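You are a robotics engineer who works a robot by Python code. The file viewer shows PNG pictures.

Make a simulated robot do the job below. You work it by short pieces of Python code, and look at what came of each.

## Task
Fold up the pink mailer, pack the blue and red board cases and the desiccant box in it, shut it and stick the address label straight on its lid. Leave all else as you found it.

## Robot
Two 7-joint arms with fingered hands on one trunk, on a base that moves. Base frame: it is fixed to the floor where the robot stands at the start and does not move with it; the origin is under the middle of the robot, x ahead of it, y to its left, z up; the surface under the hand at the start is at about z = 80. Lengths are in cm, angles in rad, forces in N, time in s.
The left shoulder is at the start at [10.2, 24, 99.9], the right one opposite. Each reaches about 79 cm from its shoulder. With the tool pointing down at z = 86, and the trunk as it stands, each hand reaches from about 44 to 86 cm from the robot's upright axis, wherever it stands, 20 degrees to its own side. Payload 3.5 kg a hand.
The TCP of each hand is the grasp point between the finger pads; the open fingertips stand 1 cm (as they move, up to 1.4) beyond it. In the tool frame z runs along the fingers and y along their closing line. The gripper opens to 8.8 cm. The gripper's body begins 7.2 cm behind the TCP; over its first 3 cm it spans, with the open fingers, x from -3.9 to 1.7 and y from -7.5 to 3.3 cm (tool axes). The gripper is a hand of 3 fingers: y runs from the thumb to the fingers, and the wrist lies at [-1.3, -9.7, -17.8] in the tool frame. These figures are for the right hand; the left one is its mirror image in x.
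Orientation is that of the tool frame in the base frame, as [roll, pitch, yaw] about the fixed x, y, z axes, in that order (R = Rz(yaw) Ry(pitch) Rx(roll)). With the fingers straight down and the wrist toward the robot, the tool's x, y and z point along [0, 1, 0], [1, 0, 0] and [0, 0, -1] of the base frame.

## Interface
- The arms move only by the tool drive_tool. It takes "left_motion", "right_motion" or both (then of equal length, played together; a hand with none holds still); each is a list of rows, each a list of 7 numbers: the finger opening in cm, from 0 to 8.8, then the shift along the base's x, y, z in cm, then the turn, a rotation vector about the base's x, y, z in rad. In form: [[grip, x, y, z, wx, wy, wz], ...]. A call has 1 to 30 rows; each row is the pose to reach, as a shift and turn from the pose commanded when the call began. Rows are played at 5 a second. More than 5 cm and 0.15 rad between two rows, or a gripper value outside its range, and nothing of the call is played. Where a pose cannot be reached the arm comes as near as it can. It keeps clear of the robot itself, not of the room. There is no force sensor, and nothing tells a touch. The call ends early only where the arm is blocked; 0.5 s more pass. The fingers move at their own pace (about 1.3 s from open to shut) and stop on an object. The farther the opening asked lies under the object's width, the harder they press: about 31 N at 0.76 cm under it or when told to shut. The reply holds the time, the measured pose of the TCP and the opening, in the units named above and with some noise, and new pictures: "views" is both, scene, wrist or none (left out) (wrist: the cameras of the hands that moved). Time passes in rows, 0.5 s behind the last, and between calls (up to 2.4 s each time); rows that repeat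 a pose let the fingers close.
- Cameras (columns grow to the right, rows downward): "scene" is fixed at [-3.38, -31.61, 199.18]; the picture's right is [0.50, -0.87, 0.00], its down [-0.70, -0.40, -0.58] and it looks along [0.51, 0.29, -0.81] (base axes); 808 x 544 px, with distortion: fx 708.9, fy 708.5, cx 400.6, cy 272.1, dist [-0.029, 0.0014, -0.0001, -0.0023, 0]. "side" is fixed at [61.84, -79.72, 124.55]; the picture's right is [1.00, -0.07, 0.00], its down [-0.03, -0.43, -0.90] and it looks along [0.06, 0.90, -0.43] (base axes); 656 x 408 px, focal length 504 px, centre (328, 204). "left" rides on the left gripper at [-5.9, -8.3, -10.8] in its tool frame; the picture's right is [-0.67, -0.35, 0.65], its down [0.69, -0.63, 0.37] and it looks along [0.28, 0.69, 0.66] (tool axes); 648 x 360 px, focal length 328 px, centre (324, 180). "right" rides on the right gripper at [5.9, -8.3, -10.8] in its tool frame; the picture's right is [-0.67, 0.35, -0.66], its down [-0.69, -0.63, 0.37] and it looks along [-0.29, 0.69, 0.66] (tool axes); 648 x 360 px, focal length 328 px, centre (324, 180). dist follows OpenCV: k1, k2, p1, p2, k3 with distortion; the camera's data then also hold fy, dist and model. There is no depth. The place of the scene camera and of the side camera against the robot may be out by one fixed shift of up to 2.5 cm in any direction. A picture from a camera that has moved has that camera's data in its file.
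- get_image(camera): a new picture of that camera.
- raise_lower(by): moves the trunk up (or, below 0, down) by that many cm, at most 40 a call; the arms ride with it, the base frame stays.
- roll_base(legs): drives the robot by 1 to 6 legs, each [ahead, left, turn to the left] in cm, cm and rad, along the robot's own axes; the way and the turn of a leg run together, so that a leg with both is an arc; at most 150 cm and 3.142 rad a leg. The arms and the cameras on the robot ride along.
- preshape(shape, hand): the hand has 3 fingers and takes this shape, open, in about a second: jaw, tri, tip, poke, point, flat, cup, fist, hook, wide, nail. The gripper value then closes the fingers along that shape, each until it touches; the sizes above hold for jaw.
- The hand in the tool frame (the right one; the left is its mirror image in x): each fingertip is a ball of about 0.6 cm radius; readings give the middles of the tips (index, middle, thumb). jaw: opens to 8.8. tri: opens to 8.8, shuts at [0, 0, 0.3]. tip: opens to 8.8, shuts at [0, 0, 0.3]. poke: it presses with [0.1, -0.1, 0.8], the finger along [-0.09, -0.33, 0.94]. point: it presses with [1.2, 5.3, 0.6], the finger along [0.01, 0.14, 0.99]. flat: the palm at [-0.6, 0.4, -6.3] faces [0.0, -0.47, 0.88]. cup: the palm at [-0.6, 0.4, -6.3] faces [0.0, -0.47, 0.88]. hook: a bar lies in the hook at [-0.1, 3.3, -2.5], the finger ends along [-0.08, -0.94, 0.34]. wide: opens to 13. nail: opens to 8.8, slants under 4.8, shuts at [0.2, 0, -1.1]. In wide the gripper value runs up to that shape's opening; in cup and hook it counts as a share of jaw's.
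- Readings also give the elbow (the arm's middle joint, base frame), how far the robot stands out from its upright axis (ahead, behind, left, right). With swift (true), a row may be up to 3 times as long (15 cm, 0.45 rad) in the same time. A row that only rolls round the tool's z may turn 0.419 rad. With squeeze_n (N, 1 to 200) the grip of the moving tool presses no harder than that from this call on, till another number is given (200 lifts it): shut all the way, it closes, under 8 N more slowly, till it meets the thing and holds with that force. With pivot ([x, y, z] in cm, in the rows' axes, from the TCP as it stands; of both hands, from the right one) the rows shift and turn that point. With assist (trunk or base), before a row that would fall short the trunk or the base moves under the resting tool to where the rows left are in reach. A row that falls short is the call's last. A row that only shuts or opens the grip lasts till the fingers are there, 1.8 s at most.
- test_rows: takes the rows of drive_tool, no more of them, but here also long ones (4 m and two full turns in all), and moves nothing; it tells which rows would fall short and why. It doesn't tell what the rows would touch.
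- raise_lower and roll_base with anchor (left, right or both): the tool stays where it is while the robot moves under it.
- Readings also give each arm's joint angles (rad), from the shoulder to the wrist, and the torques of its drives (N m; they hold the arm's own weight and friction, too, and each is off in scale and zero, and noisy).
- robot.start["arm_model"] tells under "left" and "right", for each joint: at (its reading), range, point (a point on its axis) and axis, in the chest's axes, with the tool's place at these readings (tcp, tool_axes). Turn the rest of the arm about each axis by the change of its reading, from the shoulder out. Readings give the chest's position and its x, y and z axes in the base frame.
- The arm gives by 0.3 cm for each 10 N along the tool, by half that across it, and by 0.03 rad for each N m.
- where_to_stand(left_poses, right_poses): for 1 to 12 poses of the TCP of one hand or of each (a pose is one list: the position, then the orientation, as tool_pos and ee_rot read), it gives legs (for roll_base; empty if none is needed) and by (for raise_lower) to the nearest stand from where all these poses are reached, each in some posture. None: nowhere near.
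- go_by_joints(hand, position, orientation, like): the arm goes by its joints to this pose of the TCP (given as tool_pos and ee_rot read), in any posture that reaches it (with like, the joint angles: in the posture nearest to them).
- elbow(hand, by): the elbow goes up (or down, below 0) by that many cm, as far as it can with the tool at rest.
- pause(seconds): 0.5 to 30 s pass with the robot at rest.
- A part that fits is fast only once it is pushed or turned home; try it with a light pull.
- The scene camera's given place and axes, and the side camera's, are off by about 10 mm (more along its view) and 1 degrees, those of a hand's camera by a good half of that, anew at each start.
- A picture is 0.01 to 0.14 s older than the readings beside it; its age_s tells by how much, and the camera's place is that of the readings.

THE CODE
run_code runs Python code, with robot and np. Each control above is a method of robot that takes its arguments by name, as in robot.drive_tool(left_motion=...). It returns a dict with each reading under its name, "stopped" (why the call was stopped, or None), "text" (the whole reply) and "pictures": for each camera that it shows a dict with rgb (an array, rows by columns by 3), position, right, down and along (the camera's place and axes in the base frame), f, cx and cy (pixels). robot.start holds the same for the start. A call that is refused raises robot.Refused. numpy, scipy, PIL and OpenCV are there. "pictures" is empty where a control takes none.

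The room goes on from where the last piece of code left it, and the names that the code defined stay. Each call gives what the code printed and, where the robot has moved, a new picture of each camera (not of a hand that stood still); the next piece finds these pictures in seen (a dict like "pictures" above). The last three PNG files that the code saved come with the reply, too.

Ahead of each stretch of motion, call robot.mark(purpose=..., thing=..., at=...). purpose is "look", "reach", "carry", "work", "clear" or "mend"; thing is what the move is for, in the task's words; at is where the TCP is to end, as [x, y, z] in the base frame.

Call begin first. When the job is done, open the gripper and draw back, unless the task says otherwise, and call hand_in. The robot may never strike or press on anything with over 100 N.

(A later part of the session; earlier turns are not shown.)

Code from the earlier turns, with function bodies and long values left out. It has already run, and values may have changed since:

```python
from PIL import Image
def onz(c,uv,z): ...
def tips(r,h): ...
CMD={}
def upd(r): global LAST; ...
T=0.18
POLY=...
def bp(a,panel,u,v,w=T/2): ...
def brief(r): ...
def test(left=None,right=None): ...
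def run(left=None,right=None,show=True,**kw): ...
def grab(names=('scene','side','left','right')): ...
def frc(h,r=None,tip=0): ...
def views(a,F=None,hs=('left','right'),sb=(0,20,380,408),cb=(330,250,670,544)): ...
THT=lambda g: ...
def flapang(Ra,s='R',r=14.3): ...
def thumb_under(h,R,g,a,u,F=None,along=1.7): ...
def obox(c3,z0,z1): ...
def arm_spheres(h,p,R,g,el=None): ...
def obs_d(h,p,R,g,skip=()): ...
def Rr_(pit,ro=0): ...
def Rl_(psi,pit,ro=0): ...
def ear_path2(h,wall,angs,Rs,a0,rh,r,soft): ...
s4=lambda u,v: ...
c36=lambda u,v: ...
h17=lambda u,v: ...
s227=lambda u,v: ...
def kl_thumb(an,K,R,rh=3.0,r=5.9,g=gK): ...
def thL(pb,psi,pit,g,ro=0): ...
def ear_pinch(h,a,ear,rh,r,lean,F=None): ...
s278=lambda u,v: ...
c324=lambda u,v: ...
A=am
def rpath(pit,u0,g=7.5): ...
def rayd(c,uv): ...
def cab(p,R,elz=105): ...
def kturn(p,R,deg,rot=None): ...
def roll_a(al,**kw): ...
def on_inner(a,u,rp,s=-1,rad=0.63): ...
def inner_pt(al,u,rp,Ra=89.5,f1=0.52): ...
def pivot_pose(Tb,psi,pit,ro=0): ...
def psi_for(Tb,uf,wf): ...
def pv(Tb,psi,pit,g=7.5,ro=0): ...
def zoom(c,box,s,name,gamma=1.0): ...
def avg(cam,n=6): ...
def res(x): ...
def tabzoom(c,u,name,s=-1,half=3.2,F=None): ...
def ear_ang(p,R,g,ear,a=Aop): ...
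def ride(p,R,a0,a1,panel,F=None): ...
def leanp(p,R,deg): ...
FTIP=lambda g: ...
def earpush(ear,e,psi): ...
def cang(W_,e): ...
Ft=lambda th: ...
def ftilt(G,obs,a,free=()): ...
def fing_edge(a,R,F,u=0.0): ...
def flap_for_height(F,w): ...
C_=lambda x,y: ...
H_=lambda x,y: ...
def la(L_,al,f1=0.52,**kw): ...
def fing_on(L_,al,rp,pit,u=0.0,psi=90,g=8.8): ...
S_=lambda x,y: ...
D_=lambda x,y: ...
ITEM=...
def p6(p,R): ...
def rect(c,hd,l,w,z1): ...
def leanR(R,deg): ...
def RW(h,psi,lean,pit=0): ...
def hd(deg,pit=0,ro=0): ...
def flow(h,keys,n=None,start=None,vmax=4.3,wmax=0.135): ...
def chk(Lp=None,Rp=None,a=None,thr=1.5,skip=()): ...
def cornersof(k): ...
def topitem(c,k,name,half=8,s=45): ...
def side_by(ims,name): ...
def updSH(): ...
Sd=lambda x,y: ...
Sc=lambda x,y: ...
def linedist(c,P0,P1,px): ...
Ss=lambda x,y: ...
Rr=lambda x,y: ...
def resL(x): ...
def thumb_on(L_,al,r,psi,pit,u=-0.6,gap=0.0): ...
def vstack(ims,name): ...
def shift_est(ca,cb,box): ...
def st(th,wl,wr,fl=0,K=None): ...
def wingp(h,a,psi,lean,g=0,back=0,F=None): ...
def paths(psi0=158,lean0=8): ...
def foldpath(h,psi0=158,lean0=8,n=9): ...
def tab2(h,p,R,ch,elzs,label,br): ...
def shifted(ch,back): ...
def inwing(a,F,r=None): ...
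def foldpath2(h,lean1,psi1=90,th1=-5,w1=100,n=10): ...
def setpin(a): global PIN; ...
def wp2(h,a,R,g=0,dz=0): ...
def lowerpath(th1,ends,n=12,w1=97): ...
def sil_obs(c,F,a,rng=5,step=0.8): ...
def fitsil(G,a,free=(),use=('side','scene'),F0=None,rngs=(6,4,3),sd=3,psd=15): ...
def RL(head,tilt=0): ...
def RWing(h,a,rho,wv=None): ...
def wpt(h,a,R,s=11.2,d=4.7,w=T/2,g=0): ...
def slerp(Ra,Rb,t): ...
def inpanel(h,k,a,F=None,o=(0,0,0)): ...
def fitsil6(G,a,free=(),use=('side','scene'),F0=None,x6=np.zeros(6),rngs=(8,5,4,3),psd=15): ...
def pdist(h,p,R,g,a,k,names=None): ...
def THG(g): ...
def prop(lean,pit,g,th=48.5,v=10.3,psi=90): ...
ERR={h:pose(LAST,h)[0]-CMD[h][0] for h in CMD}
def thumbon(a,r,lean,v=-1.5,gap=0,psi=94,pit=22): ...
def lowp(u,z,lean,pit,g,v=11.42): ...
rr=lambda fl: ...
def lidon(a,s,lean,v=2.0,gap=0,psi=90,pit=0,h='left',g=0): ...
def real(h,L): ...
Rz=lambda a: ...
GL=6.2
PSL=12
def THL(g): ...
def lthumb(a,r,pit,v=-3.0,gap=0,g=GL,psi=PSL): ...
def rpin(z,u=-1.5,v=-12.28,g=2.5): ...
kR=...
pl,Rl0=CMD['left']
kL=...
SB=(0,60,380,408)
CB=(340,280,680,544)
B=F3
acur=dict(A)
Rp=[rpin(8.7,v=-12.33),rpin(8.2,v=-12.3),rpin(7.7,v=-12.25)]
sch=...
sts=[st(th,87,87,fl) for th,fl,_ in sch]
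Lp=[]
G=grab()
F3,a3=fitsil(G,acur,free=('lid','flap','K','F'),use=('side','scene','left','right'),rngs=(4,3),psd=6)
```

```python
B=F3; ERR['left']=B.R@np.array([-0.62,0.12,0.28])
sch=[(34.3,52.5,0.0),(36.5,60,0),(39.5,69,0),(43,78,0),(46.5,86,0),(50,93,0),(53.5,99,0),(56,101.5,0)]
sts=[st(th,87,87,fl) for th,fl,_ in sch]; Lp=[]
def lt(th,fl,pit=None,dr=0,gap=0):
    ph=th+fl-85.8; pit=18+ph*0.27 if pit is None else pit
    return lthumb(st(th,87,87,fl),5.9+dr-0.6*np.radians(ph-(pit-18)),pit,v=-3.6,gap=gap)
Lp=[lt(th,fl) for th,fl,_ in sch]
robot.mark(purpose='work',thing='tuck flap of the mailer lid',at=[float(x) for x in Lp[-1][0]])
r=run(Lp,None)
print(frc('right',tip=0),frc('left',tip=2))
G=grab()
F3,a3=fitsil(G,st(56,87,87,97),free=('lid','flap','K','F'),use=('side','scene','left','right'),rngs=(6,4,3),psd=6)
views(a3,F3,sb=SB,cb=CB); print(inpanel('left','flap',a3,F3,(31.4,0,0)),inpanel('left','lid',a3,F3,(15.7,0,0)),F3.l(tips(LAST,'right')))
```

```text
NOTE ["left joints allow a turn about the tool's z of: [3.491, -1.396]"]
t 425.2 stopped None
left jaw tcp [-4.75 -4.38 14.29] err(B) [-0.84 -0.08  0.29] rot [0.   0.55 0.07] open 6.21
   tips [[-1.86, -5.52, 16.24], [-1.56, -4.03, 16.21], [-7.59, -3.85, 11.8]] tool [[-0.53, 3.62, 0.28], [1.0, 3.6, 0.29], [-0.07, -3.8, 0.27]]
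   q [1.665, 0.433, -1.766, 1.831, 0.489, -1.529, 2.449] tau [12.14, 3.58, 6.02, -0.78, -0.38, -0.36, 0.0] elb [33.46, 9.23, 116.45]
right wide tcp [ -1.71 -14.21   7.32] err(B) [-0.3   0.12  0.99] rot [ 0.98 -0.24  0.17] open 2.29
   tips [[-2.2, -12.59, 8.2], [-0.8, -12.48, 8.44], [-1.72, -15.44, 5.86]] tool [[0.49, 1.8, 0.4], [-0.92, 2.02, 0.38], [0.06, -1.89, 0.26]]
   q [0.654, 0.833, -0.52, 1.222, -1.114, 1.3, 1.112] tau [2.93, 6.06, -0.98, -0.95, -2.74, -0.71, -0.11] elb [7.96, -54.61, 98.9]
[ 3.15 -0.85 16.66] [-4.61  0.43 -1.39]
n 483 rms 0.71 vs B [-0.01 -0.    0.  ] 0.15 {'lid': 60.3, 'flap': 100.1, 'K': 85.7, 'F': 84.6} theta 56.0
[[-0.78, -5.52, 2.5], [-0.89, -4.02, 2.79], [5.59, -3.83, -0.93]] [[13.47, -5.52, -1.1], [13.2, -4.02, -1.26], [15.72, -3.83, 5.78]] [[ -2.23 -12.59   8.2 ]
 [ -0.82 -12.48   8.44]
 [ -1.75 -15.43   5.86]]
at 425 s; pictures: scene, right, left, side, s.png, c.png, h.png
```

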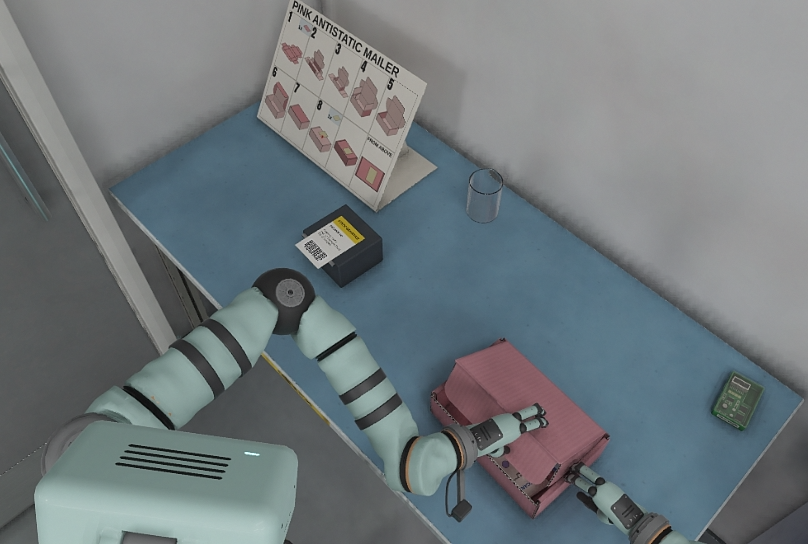

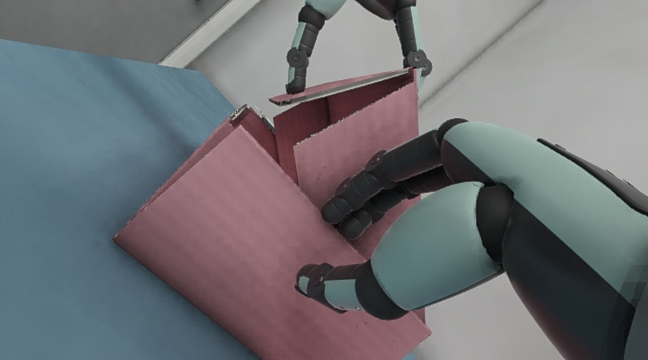

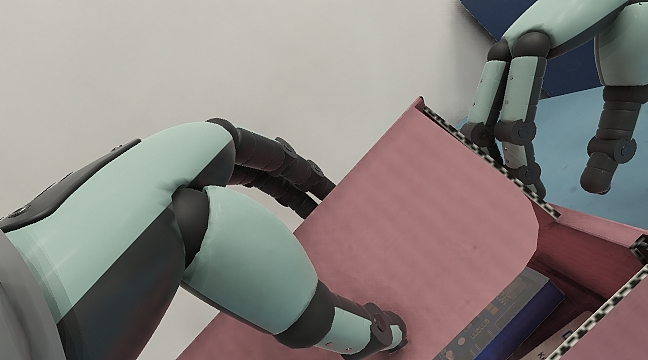

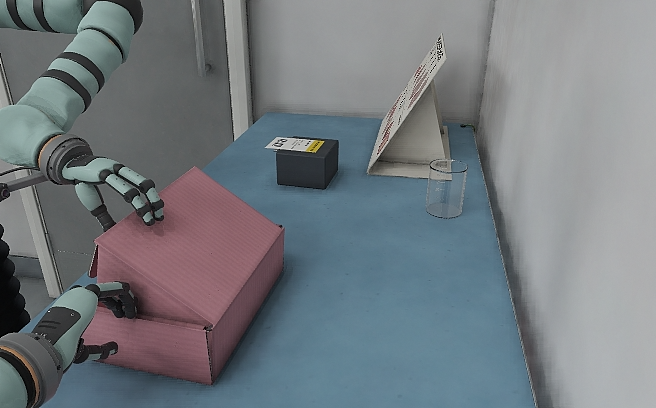

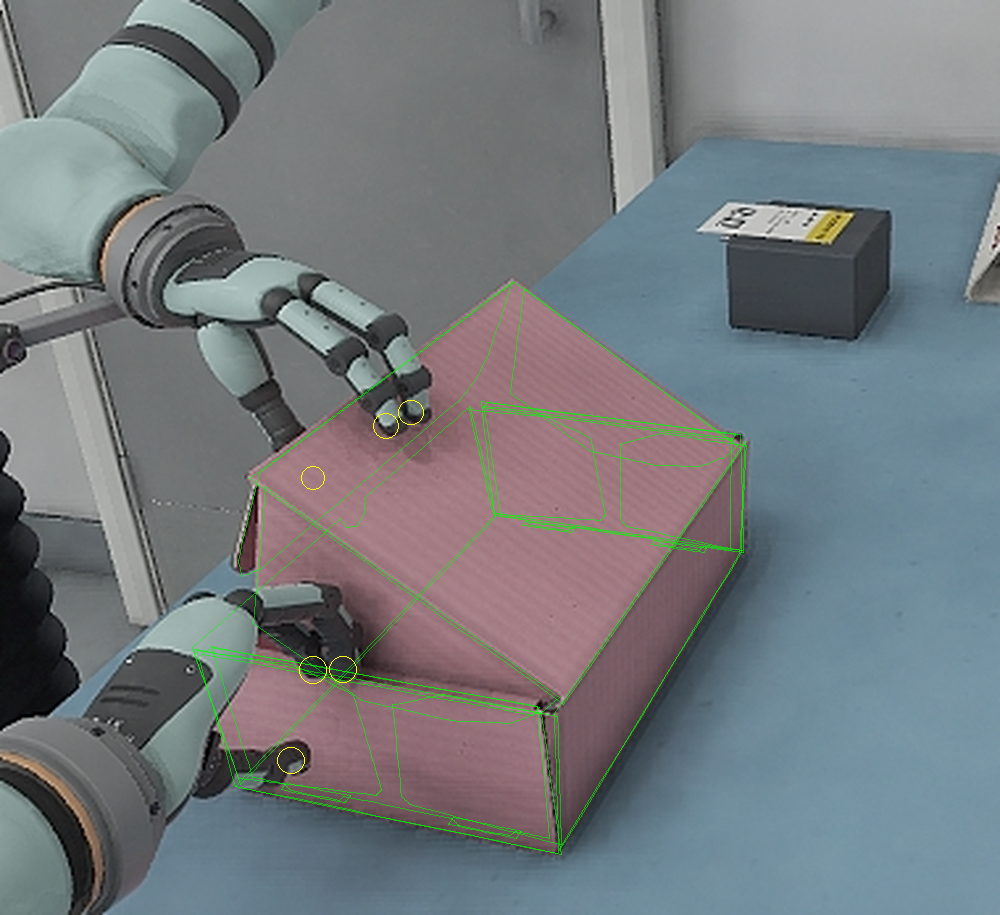

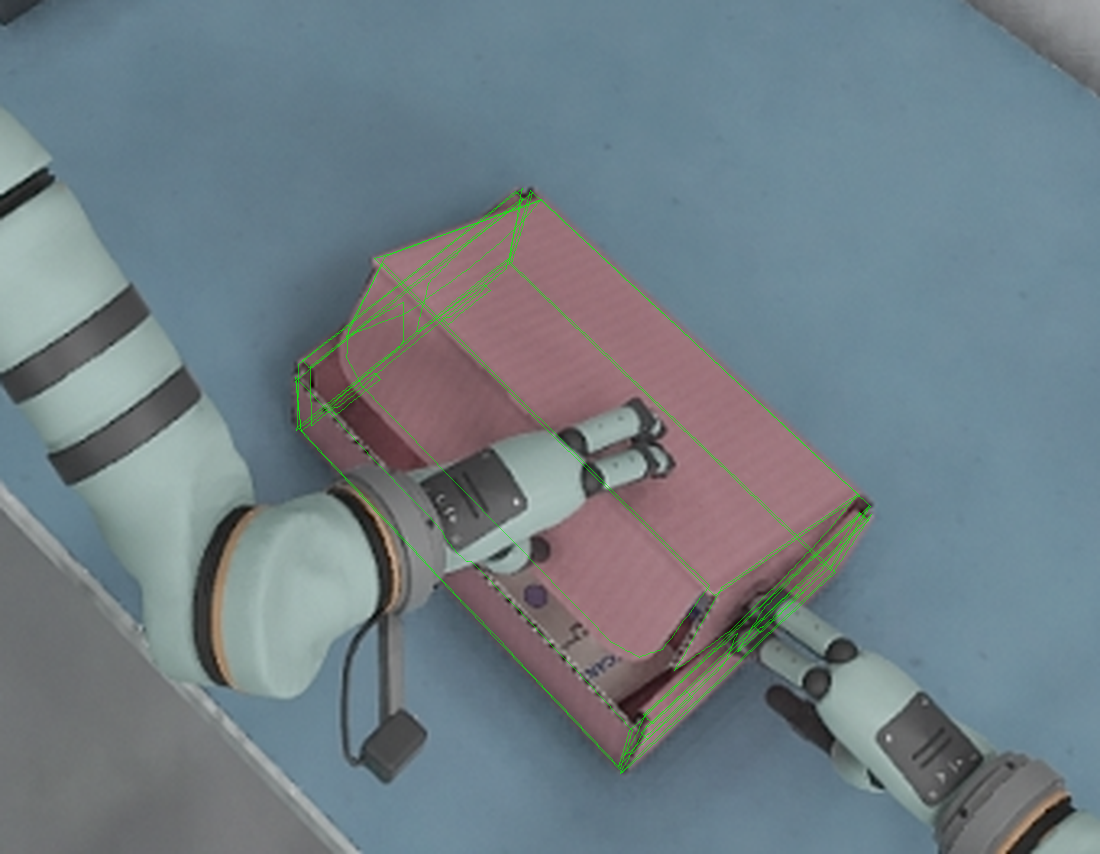

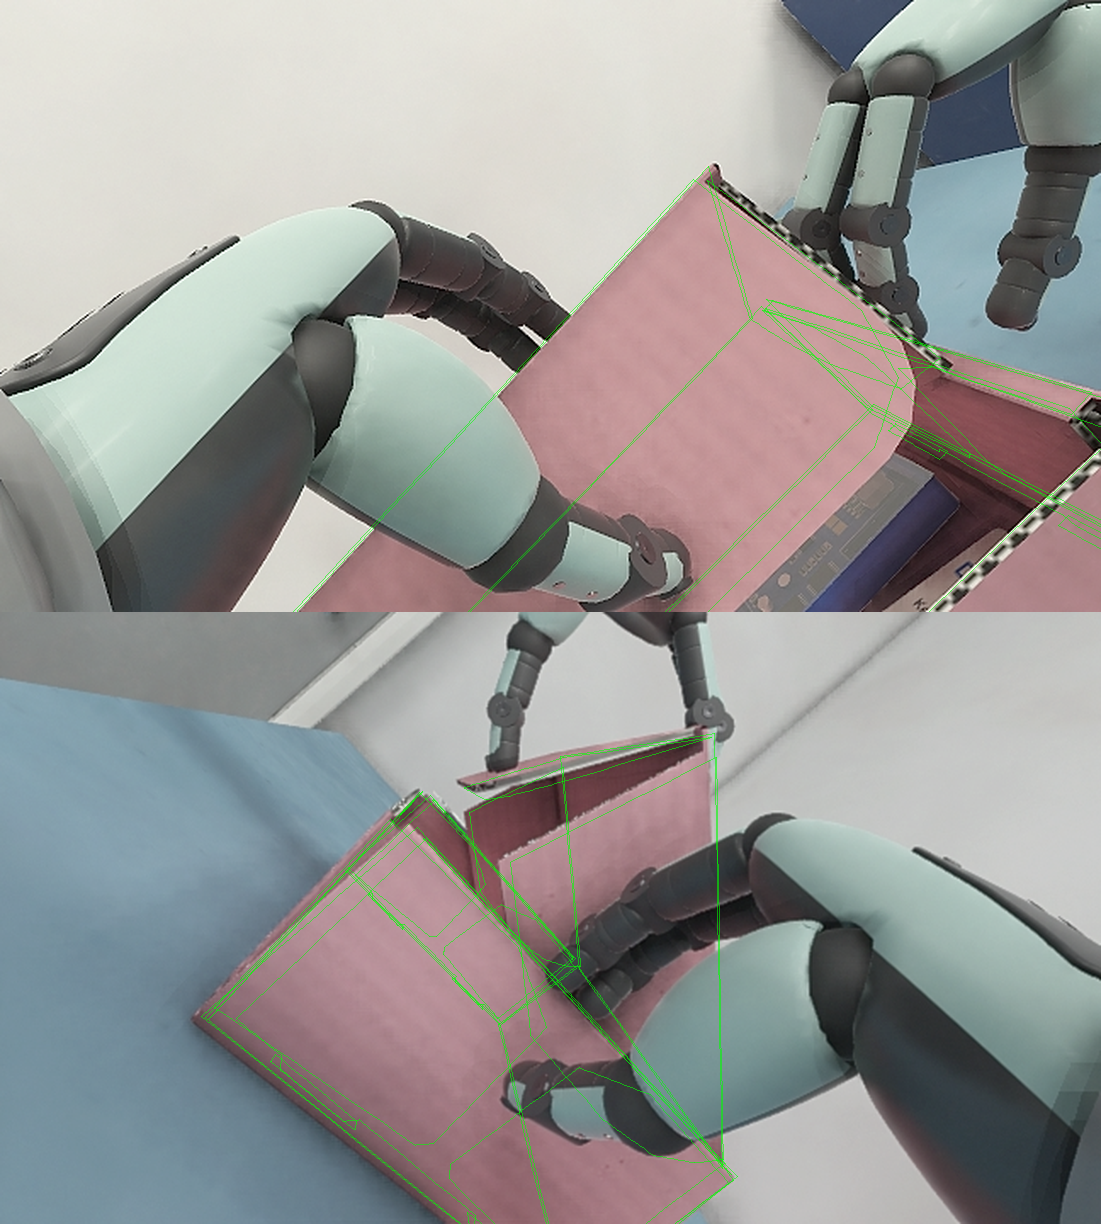

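```python
brief(LAST)
print(A); print(a3)
print({k:np.round(v,1).tolist() for k,v in POLY.items() if k in('lid','flap','WL','WR','F')})
G=grab()
views(a3,F3)
```

```text
t 425.2 stopped None
left jaw tcp [-4.75 -4.38 14.29] err(B) [-0.84 -0.08  0.29] rot [0.   0.55 0.07] open 6.21
   tips [[-1.86, -5.52, 16.24], [-1.56, -4.03, 16.21], [-7.59, -3.85, 11.8]] tool [[-0.53, 3.62, 0.28], [1.0, 3.6, 0.29], [-0.07, -3.8, 0.27]]
   q [1.665, 0.433, -1.766, 1.831, 0.489, -1.529, 2.449] tau [12.14, 3.58, 6.02, -0.78, -0.38, -0.36, 0.0] elb [33.46, 9.23, 116.45]
right wide tcp [ -1.71 -14.21   7.32] err(B) [-0.3   0.12  0.99] rot [ 0.98 -0.24  0.17] open 2.29
   tips [[-2.2, -12.59, 8.2], [-0.8, -12.48, 8.44], [-1.72, -15.44, 5.86]] tool [[0.49, 1.8, 0.4], [-0.92, 2.02, 0.38], [0.06, -1.89, 0.26]]
   q [0.654, 0.833, -0.52, 1.222, -1.114, 1.3, 1.112] tau [2.93, 6.06, -0.98, -0.95, -2.74, -0.71, -0.11] elb [7.96, -54.61, 98.9]
{'F': 86, 'K': 86, 'lid': 38.2, 'KR': 90, 'FR': 90, 'WR': 87, 'WL': 87, 'KL': 90, 'R': 88.7, 'R1': 97, 'R2': 83, 'FL': 90, 'L': 88.7, 'L1': 97, 'L2': 83, 'flap': 51.6}
{'F': 84.56160943035623, 'K': 85.69333353895308, 'lid': 60.30548765945864, 'KR': 90, 'FR': 90, 'WR': 87, 'WL': 87, 'KL': 90, 'R': 88.7, 'R1': 97, 'R2': 83, 'FL': 90, 'L': 88.7, 'L1': 97, 'L2': 83, 'flap': 100.08612302258926}
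{'F': [[-8.0, -12.0], [-8.0, 12.0], [-15.7, 12.0], [-15.7, 1.0], [-15.0, 0.8], [-14.6, 0.0], [-15.0, -0.8], [-15.7, -1.0], [-15.7, -12.0]], 'lid': [[15.7, -11.3], [15.7, 11.3], [31.4, 11.3], [31.4, -11.3]], 'flap': [[31.4, -10.8], [31.4, 10.8], [36.4, 10.8], [37.9, 10.2], [38.6, 8.7], [38.6, -8.7], [37.9, -10.2], [36.4, -10.8]], 'WL': [[16.0, 11.3], [16.2, 12.5], [17.0, 14.1], [19.0, 15.9], [22.7, 18.0], [28.4, 18.0], [30.7, 11.3]], 'WR': [[16.0, -11.3], [16.2, -12.5], [17.0, -14.1], [19.0, -15.9], [22.7, -18.0], [28.4, -18.0], [30.7, -11.3]]}
at 425 s; pictures: s.png, c.png, h.png
```

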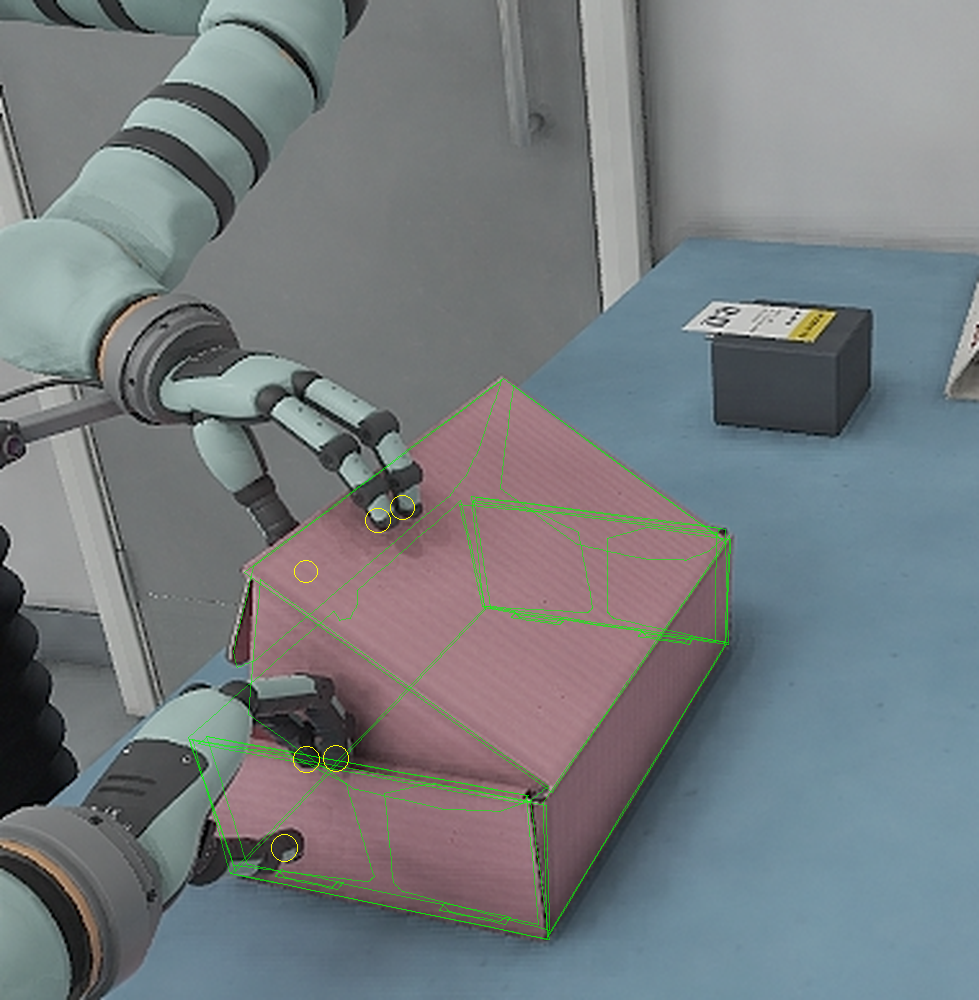

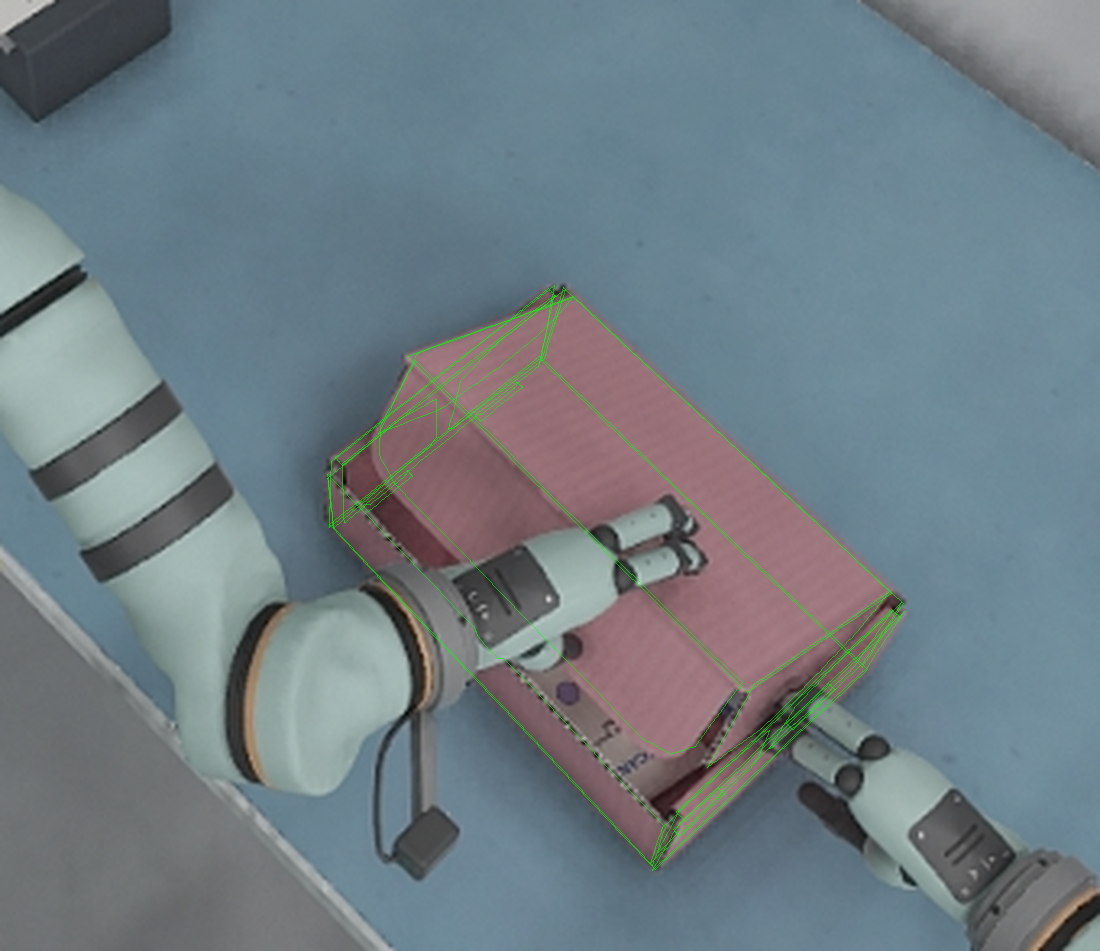

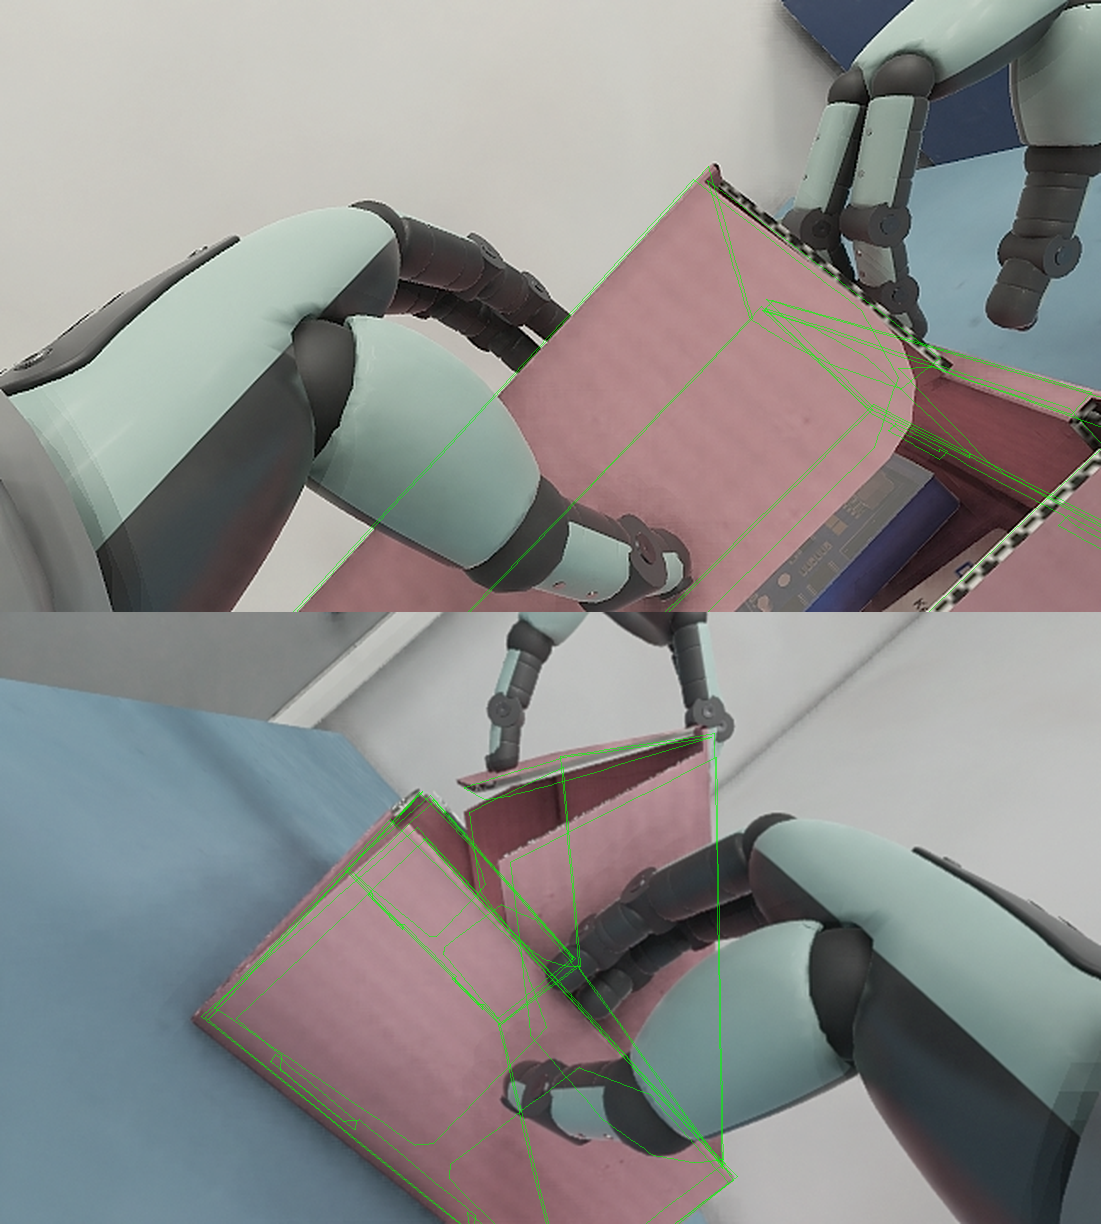

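```python
print('F top', bp(a3,'F',-15.7,3).round(2), bp({**a3,'F':86},'F',-15.7,3).round(2), 'T',T)
for th in (56,60,62,64,66,68,70,72,75,80,85,90):
    print(th,[ (fl,bp(st(th,87,87,fl),'flap',38.6,0)[[0,2]].round(2).tolist()) for fl in (90,95,100,104)], 'wing', bp(st(th,87,87,100),'WR',28.4,-18)[[0,2]].round(2))
for th,fl,pit,dr in [(56,101.5,37,0),(60,101.5,39,0),(63,101.5,41,0),(66,101.5,43,0),(68,101.5,44,0)]:
    p,R,g=lt(th,fl,pit,dr); pr=p+B.R@np.array([-0.84,-0.08,0.29]); a=st(th,87,87,99.5)
    print(th,B.l(pr).round(2),'thumb',B.l(pr+R@np.array([-0.07,-3.8,0.27])).round(2),'fing',pdist('left',pr,R,g,a,'lid',('ix','mi')),'thF',pdist('left',pr,R,g,a,'F'), 'thflap',pdist('left',pr,R,g,a,'flap',('th',)))
print(frc('left',tip=2),frc('right',tip=0))
```

```text
F top [-8.78  3.    7.71] [-8.58  3.    7.72] T 0.18
56 [(90, [-8.46, 10.53]), (95, [-7.92, 10.2]), (100, [-7.36, 9.92]), (104, [-6.89, 9.73])] wing [-5.69  9.28]
60 [(90, [-8.61, 9.34]), (95, [-8.06, 9.05]), (100, [-7.48, 8.81]), (104, [-7.0, 8.65])] wing [-5.76  8.28]
62 [(90, [-8.66, 8.73]), (95, [-8.09, 8.46]), (100, [-7.5, 8.24]), (104, [-7.02, 8.11])] wing [-5.77  7.78]
64 [(90, [-8.68, 8.13]), (95, [-8.11, 7.88]), (100, [-7.51, 7.68]), (104, [-7.02, 7.56])] wing [-5.76  7.28]
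66 [(90, [-8.69, 7.53]), (95, [-8.1, 7.3]), (100, [-7.5, 7.12]), (104, [-7.01, 7.02])] wing [-5.74  6.77]
68 [(90, [-8.67, 6.93]), (95, [-8.08, 6.72]), (100, [-7.47, 6.56]), (104, [-6.98, 6.47])] wing [-5.7   6.28]
70 [(90, [-8.63, 6.33]), (95, [-8.03, 6.14]), (100, [-7.42, 6.0]), (104, [-6.92, 5.93])] wing [-5.64  5.78]
72 [(90, [-8.57, 5.73]), (95, [-7.97, 5.56]), (100, [-7.35, 5.44]), (104, [-6.85, 5.39])] wing [-5.56  5.28]
75 [(90, [-8.44, 4.83]), (95, [-7.83, 4.69]), (100, [-7.21, 4.61]), (104, [-6.71, 4.59])] wing [-5.42  4.55]
80 [(90, [-8.13, 3.36]), (95, [-7.51, 3.28]), (100, [-6.88, 3.25]), (104, [-6.38, 3.27])] wing [-5.09  3.34]
85 [(90, [-7.68, 1.92]), (95, [-7.06, 1.89]), (100, [-6.43, 1.92]), (104, [-5.93, 1.98])] wing [-4.65  2.16]
90 [(90, [-7.12, 0.52]), (95, [-6.49, 0.55]), (100, [-5.87, 0.63]), (104, [-5.37, 0.74])] wing [-4.12  1.03]
56 [-4.74 -4.38 14.28] thumb [-7.56 -3.85 11.77] fing (np.float64(0.6437462654253909), 'ixtip') thF (np.float64(3.603838155784842), 'thtip') thflap (np.float64(0.1577641164164877), 'thtip')
60 [-5.06 -4.36 13.28] thumb [-7.8  -3.85 10.68] fing (np.float64(0.6039197876511604), 'ixtip') thF (np.float64(2.4811155889555807), 'thtip') thflap (np.float64(0.16287907994141404), 'thtip')
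63 [-5.29 -4.35 12.54] thumb [-7.93 -3.86  9.84] fing (np.float64(0.588978943462817), 'ixtip') thF (np.float64(1.638872837214186), 'thtip') thflap (np.float64(0.1660414656839041), 'thtip')
66 [-5.47 -4.33 11.78] thumb [-8.02 -3.86  9.  ] fing (np.float64(0.5722238137059221), 'ixtip') thF (np.float64(0.8138893612666175), 'thtip') thflap (np.float64(0.16861003900051263), 'thtip')
68 [-5.55 -4.32 11.27] thumb [-8.05 -3.86  8.43] fing (np.float64(0.5456633581967363), 'ixtip') thF (np.float64(0.2996479028886623), 'thtip') thflap (np.float64(0.16996537564774916), 'thtip')
[-4.61  0.43 -1.39] [ 3.15 -0.85 16.66]
at 425 s; pictures: none, as the robot has not moved
```

```python
G=grab()
def crop(c,box,scale,name):
    im=Image.fromarray(np.asarray(c['rgb']).astype(np.uint8)).crop(box); im=im.resize((int(im.width*scale),int(im.height*scale)),Image.LANCZOS); im.save(name); return im
crop(G['left'],(420,160,648,360),5,'a.png'); crop(G['scene'],(420,380,570,530),7,'b.png')
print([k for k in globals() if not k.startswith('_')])
```

```text
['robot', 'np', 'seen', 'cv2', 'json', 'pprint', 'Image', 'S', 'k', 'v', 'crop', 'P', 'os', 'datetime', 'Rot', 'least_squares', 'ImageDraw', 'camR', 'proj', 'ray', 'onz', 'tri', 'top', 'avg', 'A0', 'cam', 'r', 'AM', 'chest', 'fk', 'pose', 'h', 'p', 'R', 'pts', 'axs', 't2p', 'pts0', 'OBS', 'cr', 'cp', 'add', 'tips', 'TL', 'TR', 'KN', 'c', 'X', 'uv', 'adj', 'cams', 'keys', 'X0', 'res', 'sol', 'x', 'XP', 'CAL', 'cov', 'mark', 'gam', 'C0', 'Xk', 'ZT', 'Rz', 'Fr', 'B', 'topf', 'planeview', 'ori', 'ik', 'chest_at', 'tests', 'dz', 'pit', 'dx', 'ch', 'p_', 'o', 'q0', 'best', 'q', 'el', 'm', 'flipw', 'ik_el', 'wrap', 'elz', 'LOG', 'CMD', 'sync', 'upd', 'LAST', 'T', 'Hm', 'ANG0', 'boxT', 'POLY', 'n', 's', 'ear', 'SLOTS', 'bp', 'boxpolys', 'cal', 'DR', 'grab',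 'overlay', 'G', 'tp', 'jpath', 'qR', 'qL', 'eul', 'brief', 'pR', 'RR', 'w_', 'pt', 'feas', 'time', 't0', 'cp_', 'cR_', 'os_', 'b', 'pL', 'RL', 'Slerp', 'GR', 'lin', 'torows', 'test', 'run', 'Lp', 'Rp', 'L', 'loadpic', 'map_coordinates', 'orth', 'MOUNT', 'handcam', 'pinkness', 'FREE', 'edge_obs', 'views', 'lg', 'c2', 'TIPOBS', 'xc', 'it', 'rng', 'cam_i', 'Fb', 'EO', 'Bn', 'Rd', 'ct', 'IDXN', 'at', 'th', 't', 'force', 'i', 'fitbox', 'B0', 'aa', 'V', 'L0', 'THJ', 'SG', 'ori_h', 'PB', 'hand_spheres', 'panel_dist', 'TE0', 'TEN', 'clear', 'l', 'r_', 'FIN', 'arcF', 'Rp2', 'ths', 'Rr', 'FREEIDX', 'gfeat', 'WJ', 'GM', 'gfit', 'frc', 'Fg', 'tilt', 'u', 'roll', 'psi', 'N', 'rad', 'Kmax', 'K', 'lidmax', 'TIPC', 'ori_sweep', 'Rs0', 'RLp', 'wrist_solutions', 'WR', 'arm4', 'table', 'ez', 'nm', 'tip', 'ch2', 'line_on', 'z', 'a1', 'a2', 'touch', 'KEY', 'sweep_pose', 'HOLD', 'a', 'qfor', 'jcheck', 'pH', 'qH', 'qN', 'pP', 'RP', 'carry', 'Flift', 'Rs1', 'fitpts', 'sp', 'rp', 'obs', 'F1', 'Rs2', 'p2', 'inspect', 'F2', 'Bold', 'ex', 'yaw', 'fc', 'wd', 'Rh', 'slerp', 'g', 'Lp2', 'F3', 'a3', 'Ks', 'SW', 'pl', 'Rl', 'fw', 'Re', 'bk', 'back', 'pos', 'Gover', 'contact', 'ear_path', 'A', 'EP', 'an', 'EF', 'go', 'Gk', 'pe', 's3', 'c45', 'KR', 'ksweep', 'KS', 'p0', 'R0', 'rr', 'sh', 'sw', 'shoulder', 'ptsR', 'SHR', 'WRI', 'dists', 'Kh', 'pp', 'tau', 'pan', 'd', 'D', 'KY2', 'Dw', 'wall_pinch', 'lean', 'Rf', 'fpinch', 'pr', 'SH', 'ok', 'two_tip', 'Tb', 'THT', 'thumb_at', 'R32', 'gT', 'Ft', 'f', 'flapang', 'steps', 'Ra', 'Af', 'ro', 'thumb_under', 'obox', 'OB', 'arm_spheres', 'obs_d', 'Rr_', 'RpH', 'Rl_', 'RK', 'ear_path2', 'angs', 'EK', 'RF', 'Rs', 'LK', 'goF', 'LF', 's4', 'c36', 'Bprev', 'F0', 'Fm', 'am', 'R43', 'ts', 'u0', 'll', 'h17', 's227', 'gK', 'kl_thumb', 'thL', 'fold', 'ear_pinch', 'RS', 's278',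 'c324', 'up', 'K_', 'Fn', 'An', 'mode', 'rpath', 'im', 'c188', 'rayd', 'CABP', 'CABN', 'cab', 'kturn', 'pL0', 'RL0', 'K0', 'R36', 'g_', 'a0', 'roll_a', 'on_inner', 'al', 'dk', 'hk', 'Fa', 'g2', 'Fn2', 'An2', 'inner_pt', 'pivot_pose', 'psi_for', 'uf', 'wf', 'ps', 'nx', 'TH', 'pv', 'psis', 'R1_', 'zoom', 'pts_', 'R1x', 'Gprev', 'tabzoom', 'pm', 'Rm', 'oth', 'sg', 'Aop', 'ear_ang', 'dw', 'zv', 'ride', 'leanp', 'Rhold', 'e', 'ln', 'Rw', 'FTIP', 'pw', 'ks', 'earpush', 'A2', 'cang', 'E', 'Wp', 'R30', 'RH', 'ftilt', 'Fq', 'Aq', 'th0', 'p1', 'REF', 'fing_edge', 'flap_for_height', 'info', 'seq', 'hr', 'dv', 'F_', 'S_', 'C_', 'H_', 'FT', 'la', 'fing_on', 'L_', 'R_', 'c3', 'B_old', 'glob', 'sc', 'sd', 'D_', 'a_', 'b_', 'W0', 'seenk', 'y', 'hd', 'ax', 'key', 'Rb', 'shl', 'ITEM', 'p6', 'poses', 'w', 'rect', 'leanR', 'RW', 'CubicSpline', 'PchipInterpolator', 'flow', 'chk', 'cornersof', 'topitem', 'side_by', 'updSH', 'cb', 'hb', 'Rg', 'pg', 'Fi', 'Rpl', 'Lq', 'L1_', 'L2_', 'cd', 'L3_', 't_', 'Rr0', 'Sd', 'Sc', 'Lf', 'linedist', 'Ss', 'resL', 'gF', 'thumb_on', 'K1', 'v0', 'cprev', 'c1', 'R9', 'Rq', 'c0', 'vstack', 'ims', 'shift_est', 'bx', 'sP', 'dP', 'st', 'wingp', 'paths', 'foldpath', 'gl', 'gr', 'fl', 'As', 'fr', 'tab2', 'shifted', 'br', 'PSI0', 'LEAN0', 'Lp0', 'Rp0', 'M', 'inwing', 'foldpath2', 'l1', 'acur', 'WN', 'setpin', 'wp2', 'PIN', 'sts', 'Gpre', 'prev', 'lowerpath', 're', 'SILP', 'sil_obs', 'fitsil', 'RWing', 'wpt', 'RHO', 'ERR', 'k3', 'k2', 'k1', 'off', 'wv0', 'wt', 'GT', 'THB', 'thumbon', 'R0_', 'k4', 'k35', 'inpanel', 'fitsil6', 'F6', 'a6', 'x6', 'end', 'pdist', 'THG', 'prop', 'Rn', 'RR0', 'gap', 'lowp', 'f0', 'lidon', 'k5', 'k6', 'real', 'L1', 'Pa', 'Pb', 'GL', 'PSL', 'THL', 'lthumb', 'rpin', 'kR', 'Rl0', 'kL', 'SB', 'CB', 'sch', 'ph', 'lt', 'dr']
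at 425 s; pictures: a.png, b.png
```

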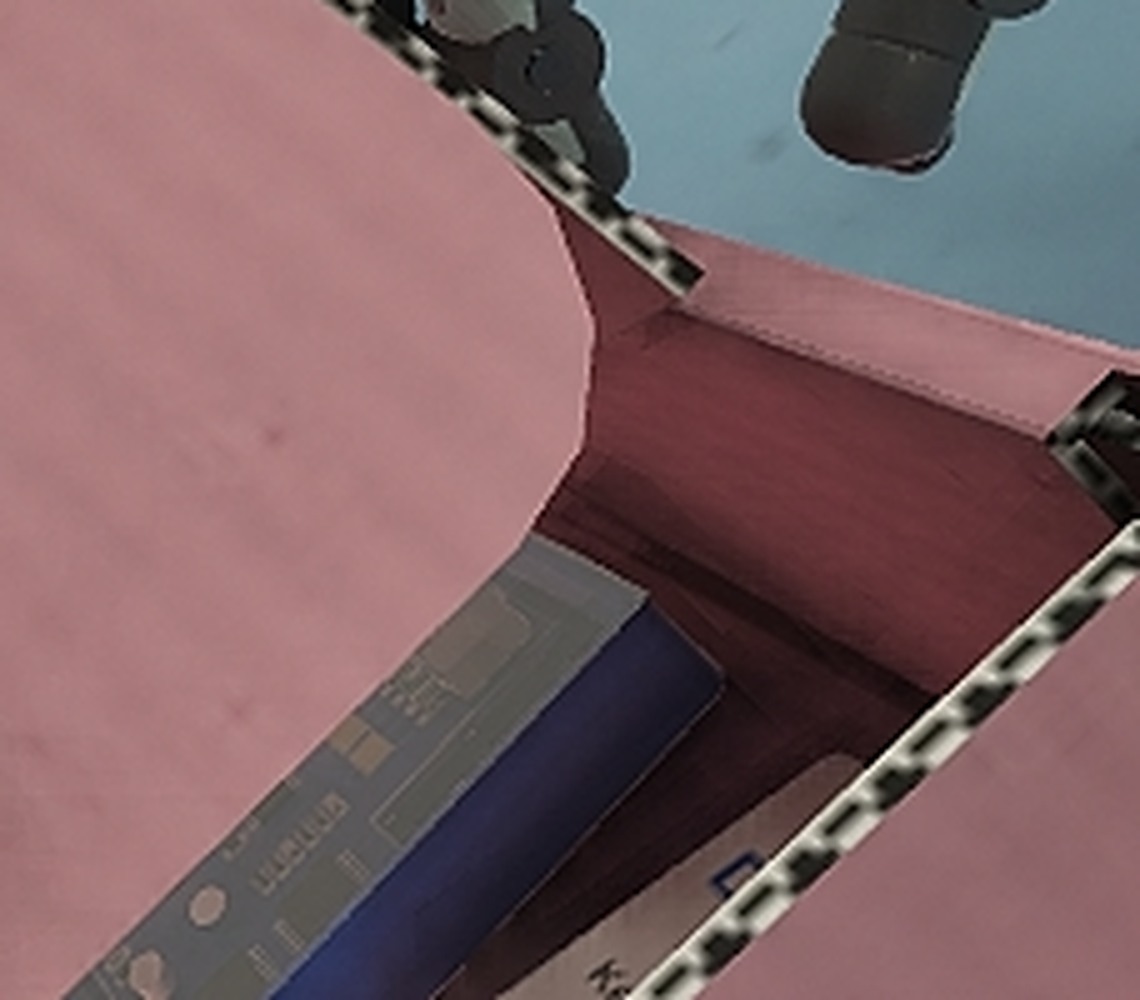

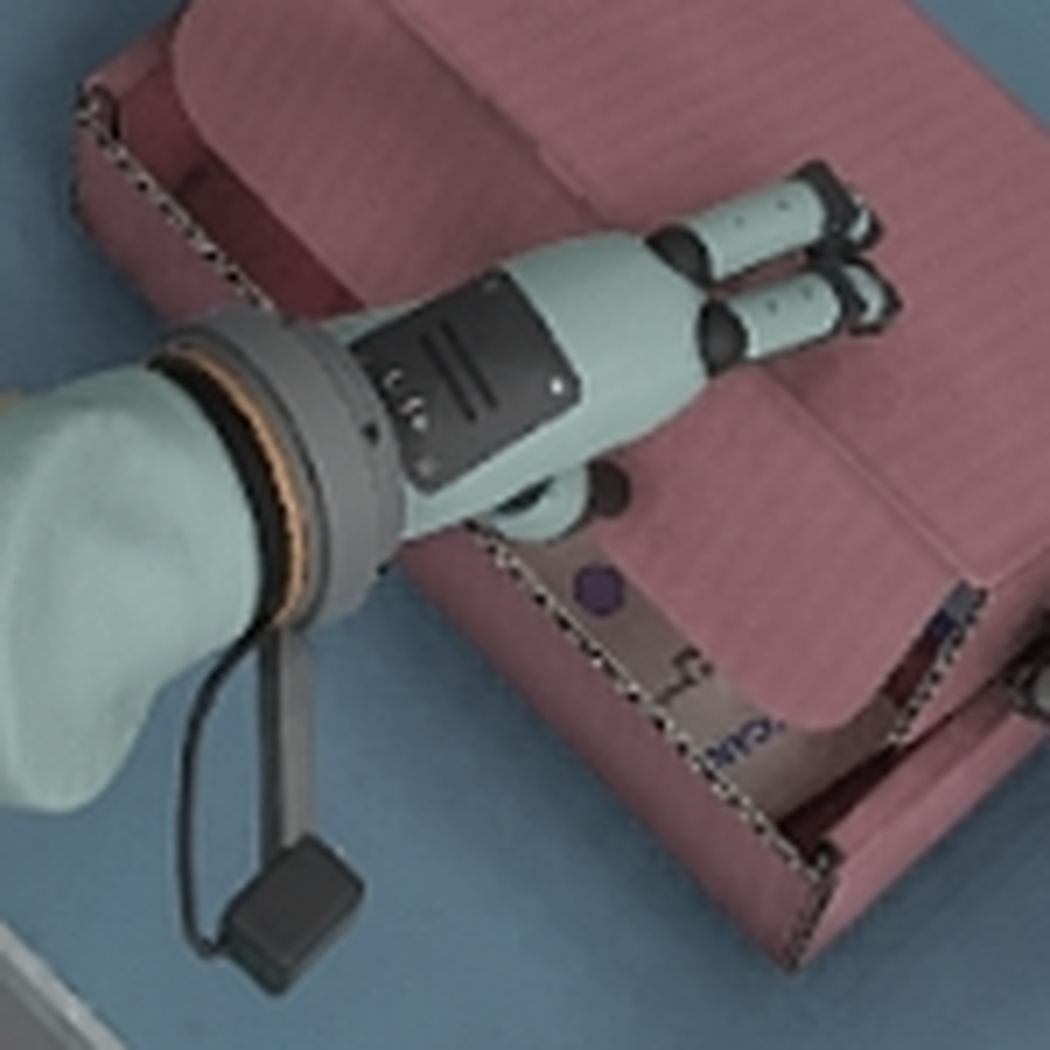

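```python
print(ITEM)
for z in (1.5,2,2.5,3,3.5):
    print(z,[B.l(onz(G['left'],uv,B.o[2]+z)).round(2) for uv in [(420+845/5,160+750/5),(420+500/5,160+995/5)]], [B.l(onz(G['scene'],uv,B.o[2]+z)).round(2) for uv in [(420+780/7,380+825/7),(420+880/7,380+745/7)]])
print('blue',[B.l(onz(G['left'],uv,B.o[2]+0.18)).round(2) for uv in [(420+722/5,160+680/5),(420+440/5,160+995/5)]])
import glob as _g
print(sorted(_g.glob('*.png'))[:50])
```

```text
{'red': (array([51.3, 36.6]), -2.5, 9.65, 5.9, 81.55), 'blue': (array([80.69, 13.64]), -23.2, 9.6, 5.9, 81.57), 'desi': (array([73.65, 38.5 ]), 0, 8.95, 5.6, 80.95)}
1.5 [array([ -2.56, -10.26,   1.5 ]), array([-1.85, -5.75,  1.5 ])] [array([-6.13, -9.97,  1.5 ]), array([ -2.98, -10.18,   1.5 ])]
2 [array([ -3.03, -10.17,   2.  ]), array([-2.34, -5.8 ,  2.  ])] [array([ -6.31, -10.04,   2.  ]), array([ -3.16, -10.24,   2.  ])]
2.5 [array([ -3.5 , -10.08,   2.5 ]), array([-2.84, -5.84,  2.5 ])] [array([ -6.48, -10.11,   2.5 ]), array([ -3.35, -10.31,   2.5 ])]
3 [array([-3.98, -9.99,  3.  ]), array([-3.33, -5.88,  3.  ])] [array([ -6.65, -10.17,   3.  ]), array([ -3.54, -10.38,   3.  ])]
3.5 [array([-4.45, -9.9 ,  3.5 ]), array([-3.82, -5.92,  3.5 ])] [array([ -6.82, -10.24,   3.5 ]), array([ -3.72, -10.44,   3.5 ])]
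blue [array([  0.49, -10.41,   0.18]), array([ 0.03, -5.08,  0.18])]
['a.png', 'b.png', 'c.png', 'card.png', 'h.png', 'l.png', 'r.png', 's.png', 't1.png', 't2.png', 't3.png', 'x.png', 'z.png', 'z2.png']
at 425 s; pictures: none, as the robot has not moved
```

```python
def lt2(th,fl,pit,g,dr=0):
    ph=th+fl-85.8
    return lthumb(st(th,87,87,fl),5.9+dr-0.6*np.radians(ph-(pit-18)),pit,v=-3.6,g=g)
EL=B.R@np.array([-0.84,-0.08,0.29])
Lp=[lt2(57,101.5,37,5.55),lt2(59,102,38,5.55),lt2(61.3,102,39,5.55),lt2(63.6,102,40,5.55,-0.05),lt2(65.8,102,40.5,5.55,-0.2),lt2(67.5,102,40.5,5.55,-0.4)]
for (p,R,g),th in zip(Lp,(57,59,61.3,63.6,65.8,67.5)):
    pr=p+EL; a=st(th,87,87,99)
    print(th,B.l(pr).round(2),'thumb',B.l(pr+R@THL(g)).round(2),'fing %.2f'%pdist('left',pr,R,g,a,'lid',('ix','mi'))[0],'thF %.2f'%pdist('left',pr,R,g,a,'F')[0], 'thflap %.2f'%pdist('left',pr,R,g,a,'flap',('th',))[0])
chk([(p+EL,R,g) for p,R,g in Lp],None,[st(t,87,87,99) for t in (57,59,61.3,63.6,65.8,67.5)])
print(test(Lp,None))
```

```text
57 [-5.04 -4.33 13.82] thumb [-7.54 -3.8  11.62] fing 0.03 thF 3.32 thflap 0.10
59 [-5.16 -4.32 13.3 ] thumb [-7.62 -3.8  11.06] fing 0.02 thF 2.75 thflap 0.06
61.3 [-5.32 -4.31 12.71] thumb [-7.74 -3.8  10.43] fing -0.01 thF 2.11 thflap 0.06
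63.6 [-5.44 -4.31 12.17] thumb [-7.82 -3.8   9.84] fing 0.01 thF 1.53 thflap 0.07
65.8 [-5.49 -4.3  11.73] thumb [-7.85 -3.8   9.38] fing 0.10 thF 1.09 thflap 0.08
67.5 [-5.49 -4.3  11.47] thumb [-7.85 -3.8   9.11] fing 0.24 thF 0.85 thflap 0.09
0 L [-5.  -4.3 13.8] Dw40 ['lid:ixtip 0.03', 'flap:thtip 0.10'] 
1 L [-5.2 -4.3 13.3] Dw40 ['lid:ixtip 0.02', 'flap:thtip 0.06'] 
2 L [-5.3 -4.3 12.7] Dw41 ['lid:ixtip -0.01', 'flap:thtip 0.06'] 
3 L [-5.4 -4.3 12.2] Dw41 ['lid:ixtip 0.01', 'flap:thtip 0.07'] 
4 L [-5.5 -4.3 11.7] Dw41 ['F:thtip 1.09', 'lid:ixtip 0.10', 'flap:thtip 0.08'] 
5 L [-5.5 -4.3 11.5] Dw41 ['F:thtip 0.85', 'lid:ixtip 0.24', 'flap:thtip 0.09'] 
every row is in reach
left fingertips at the last pose, as now bent (base frame): [[44.4, -27.9, 93.6], [45.2, -26.6, 93.6], [39.8, -24.6, 88.8]]
{'stopped': None, 'text': 'every row is in reach\nleft fingertips at the last pose, as now bent (base frame): [[44.4, -27.9, 93.6], [45.2, -26.6, 93.6], [39.8, -24.6, 88.8]]', 'every row is in reach': '', 'left fingertips at the last pose, as now bent (base frame)': [[44.4, -27.9, 93.6], [45.2, -26.6, 93.6], [39.8, -24.6, 88.8]], 'pictures': {}}
at 425 s; pictures: scene, side
```

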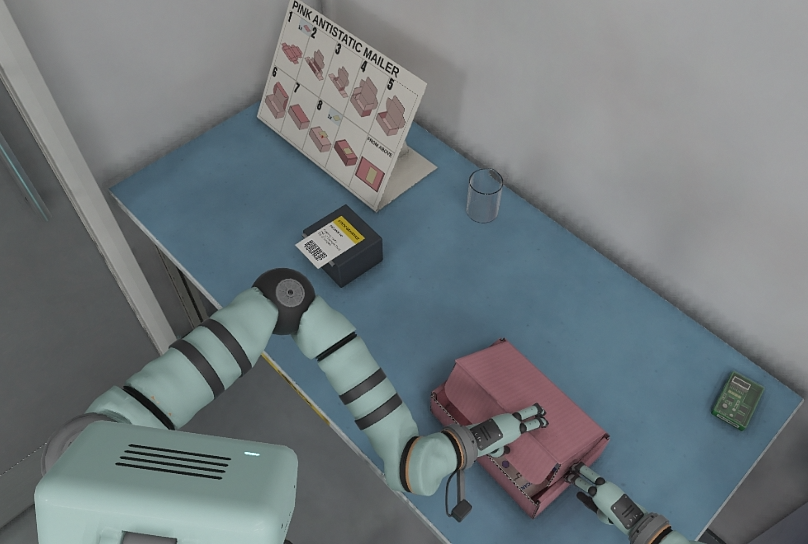

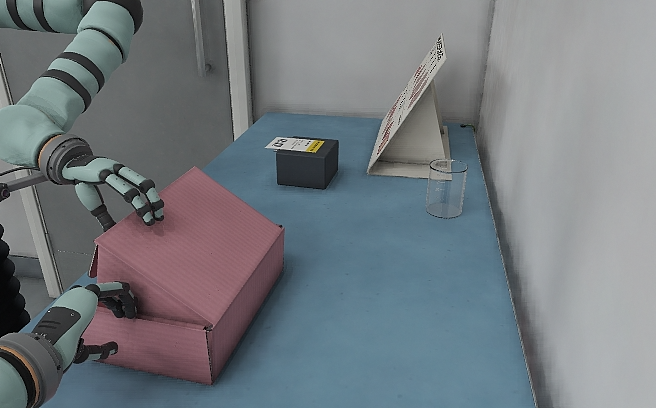

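```python
Lp=[lt2(57,101.5,37,5.55),lt2(59,102,38,5.55),lt2(61.3,102,39,5.55),lt2(63.6,102,40,5.55,0),lt2(65.7,102,41,5.55,-0.03),lt2(67.2,102,41.5,5.55,-0.08)]
robot.mark(purpose='work',thing='pink mailer lid flap',at=list(map(float,Lp[-1][0])))
r=run(Lp,None)
G=grab(); F3,a3=fitsil(G,st(67,87,87,99),free=('lid','flap','K','F'))
views(a3,F3); print(frc('left',tip=2),frc('right',tip=0))
```

```text
NOTE ["left joints allow a turn about the tool's z of: [1.571, -1.396]"]
t 427.1 stopped None
left jaw tcp [-5.37 -4.2  11.33] err(B) [-0.62  0.02  0.36] rot [0.15 0.42 0.13] open 5.56
   tips [[-2.72, -5.3, 13.31], [-2.6, -3.77, 13.31], [-7.85, -3.82, 8.73]] tool [[-0.53, 3.42, 0.36], [0.99, 3.28, 0.23], [-0.14, -3.6, 0.32]]
   q [1.566, 0.391, -1.81, 1.796, 0.346, -1.604, 2.524] tau [11.59, 3.48, 5.19, -0.3, -0.05, -0.13, 0.01] elb [33.5, 8.79, 113.33]
right wide tcp [ -1.75 -14.28   7.41] err(B) [-0.34  0.05  1.08] rot [ 0.98 -0.19 -0.35] open 2.39
   tips [[-2.21, -12.72, 8.28], [-0.83, -12.64, 8.51], [-1.77, -15.51, 5.95]] tool [[0.47, 1.74, 0.37], [-0.91, 1.94, 0.34], [0.06, -1.89, 0.26]]
   q [0.651, 0.831, -0.52, 1.225, -1.114, 1.29, 1.121] tau [2.04, 7.24, -1.09, -1.2, -2.91, -0.98, -0.11] elb [7.58, -54.54, 99.21]
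n 369 rms 0.57 vs B [-0.   -0.03  0.  ] 0.09 {'lid': 69.9, 'flap': 103.4, 'K': 85.6, 'F': 83.4} theta 65.6
[-4.31  0.27 -0.25] [ 2.26  0.7  17.36]
at 427 s; pictures: scene, left, side, s.png, c.png, h.png
```

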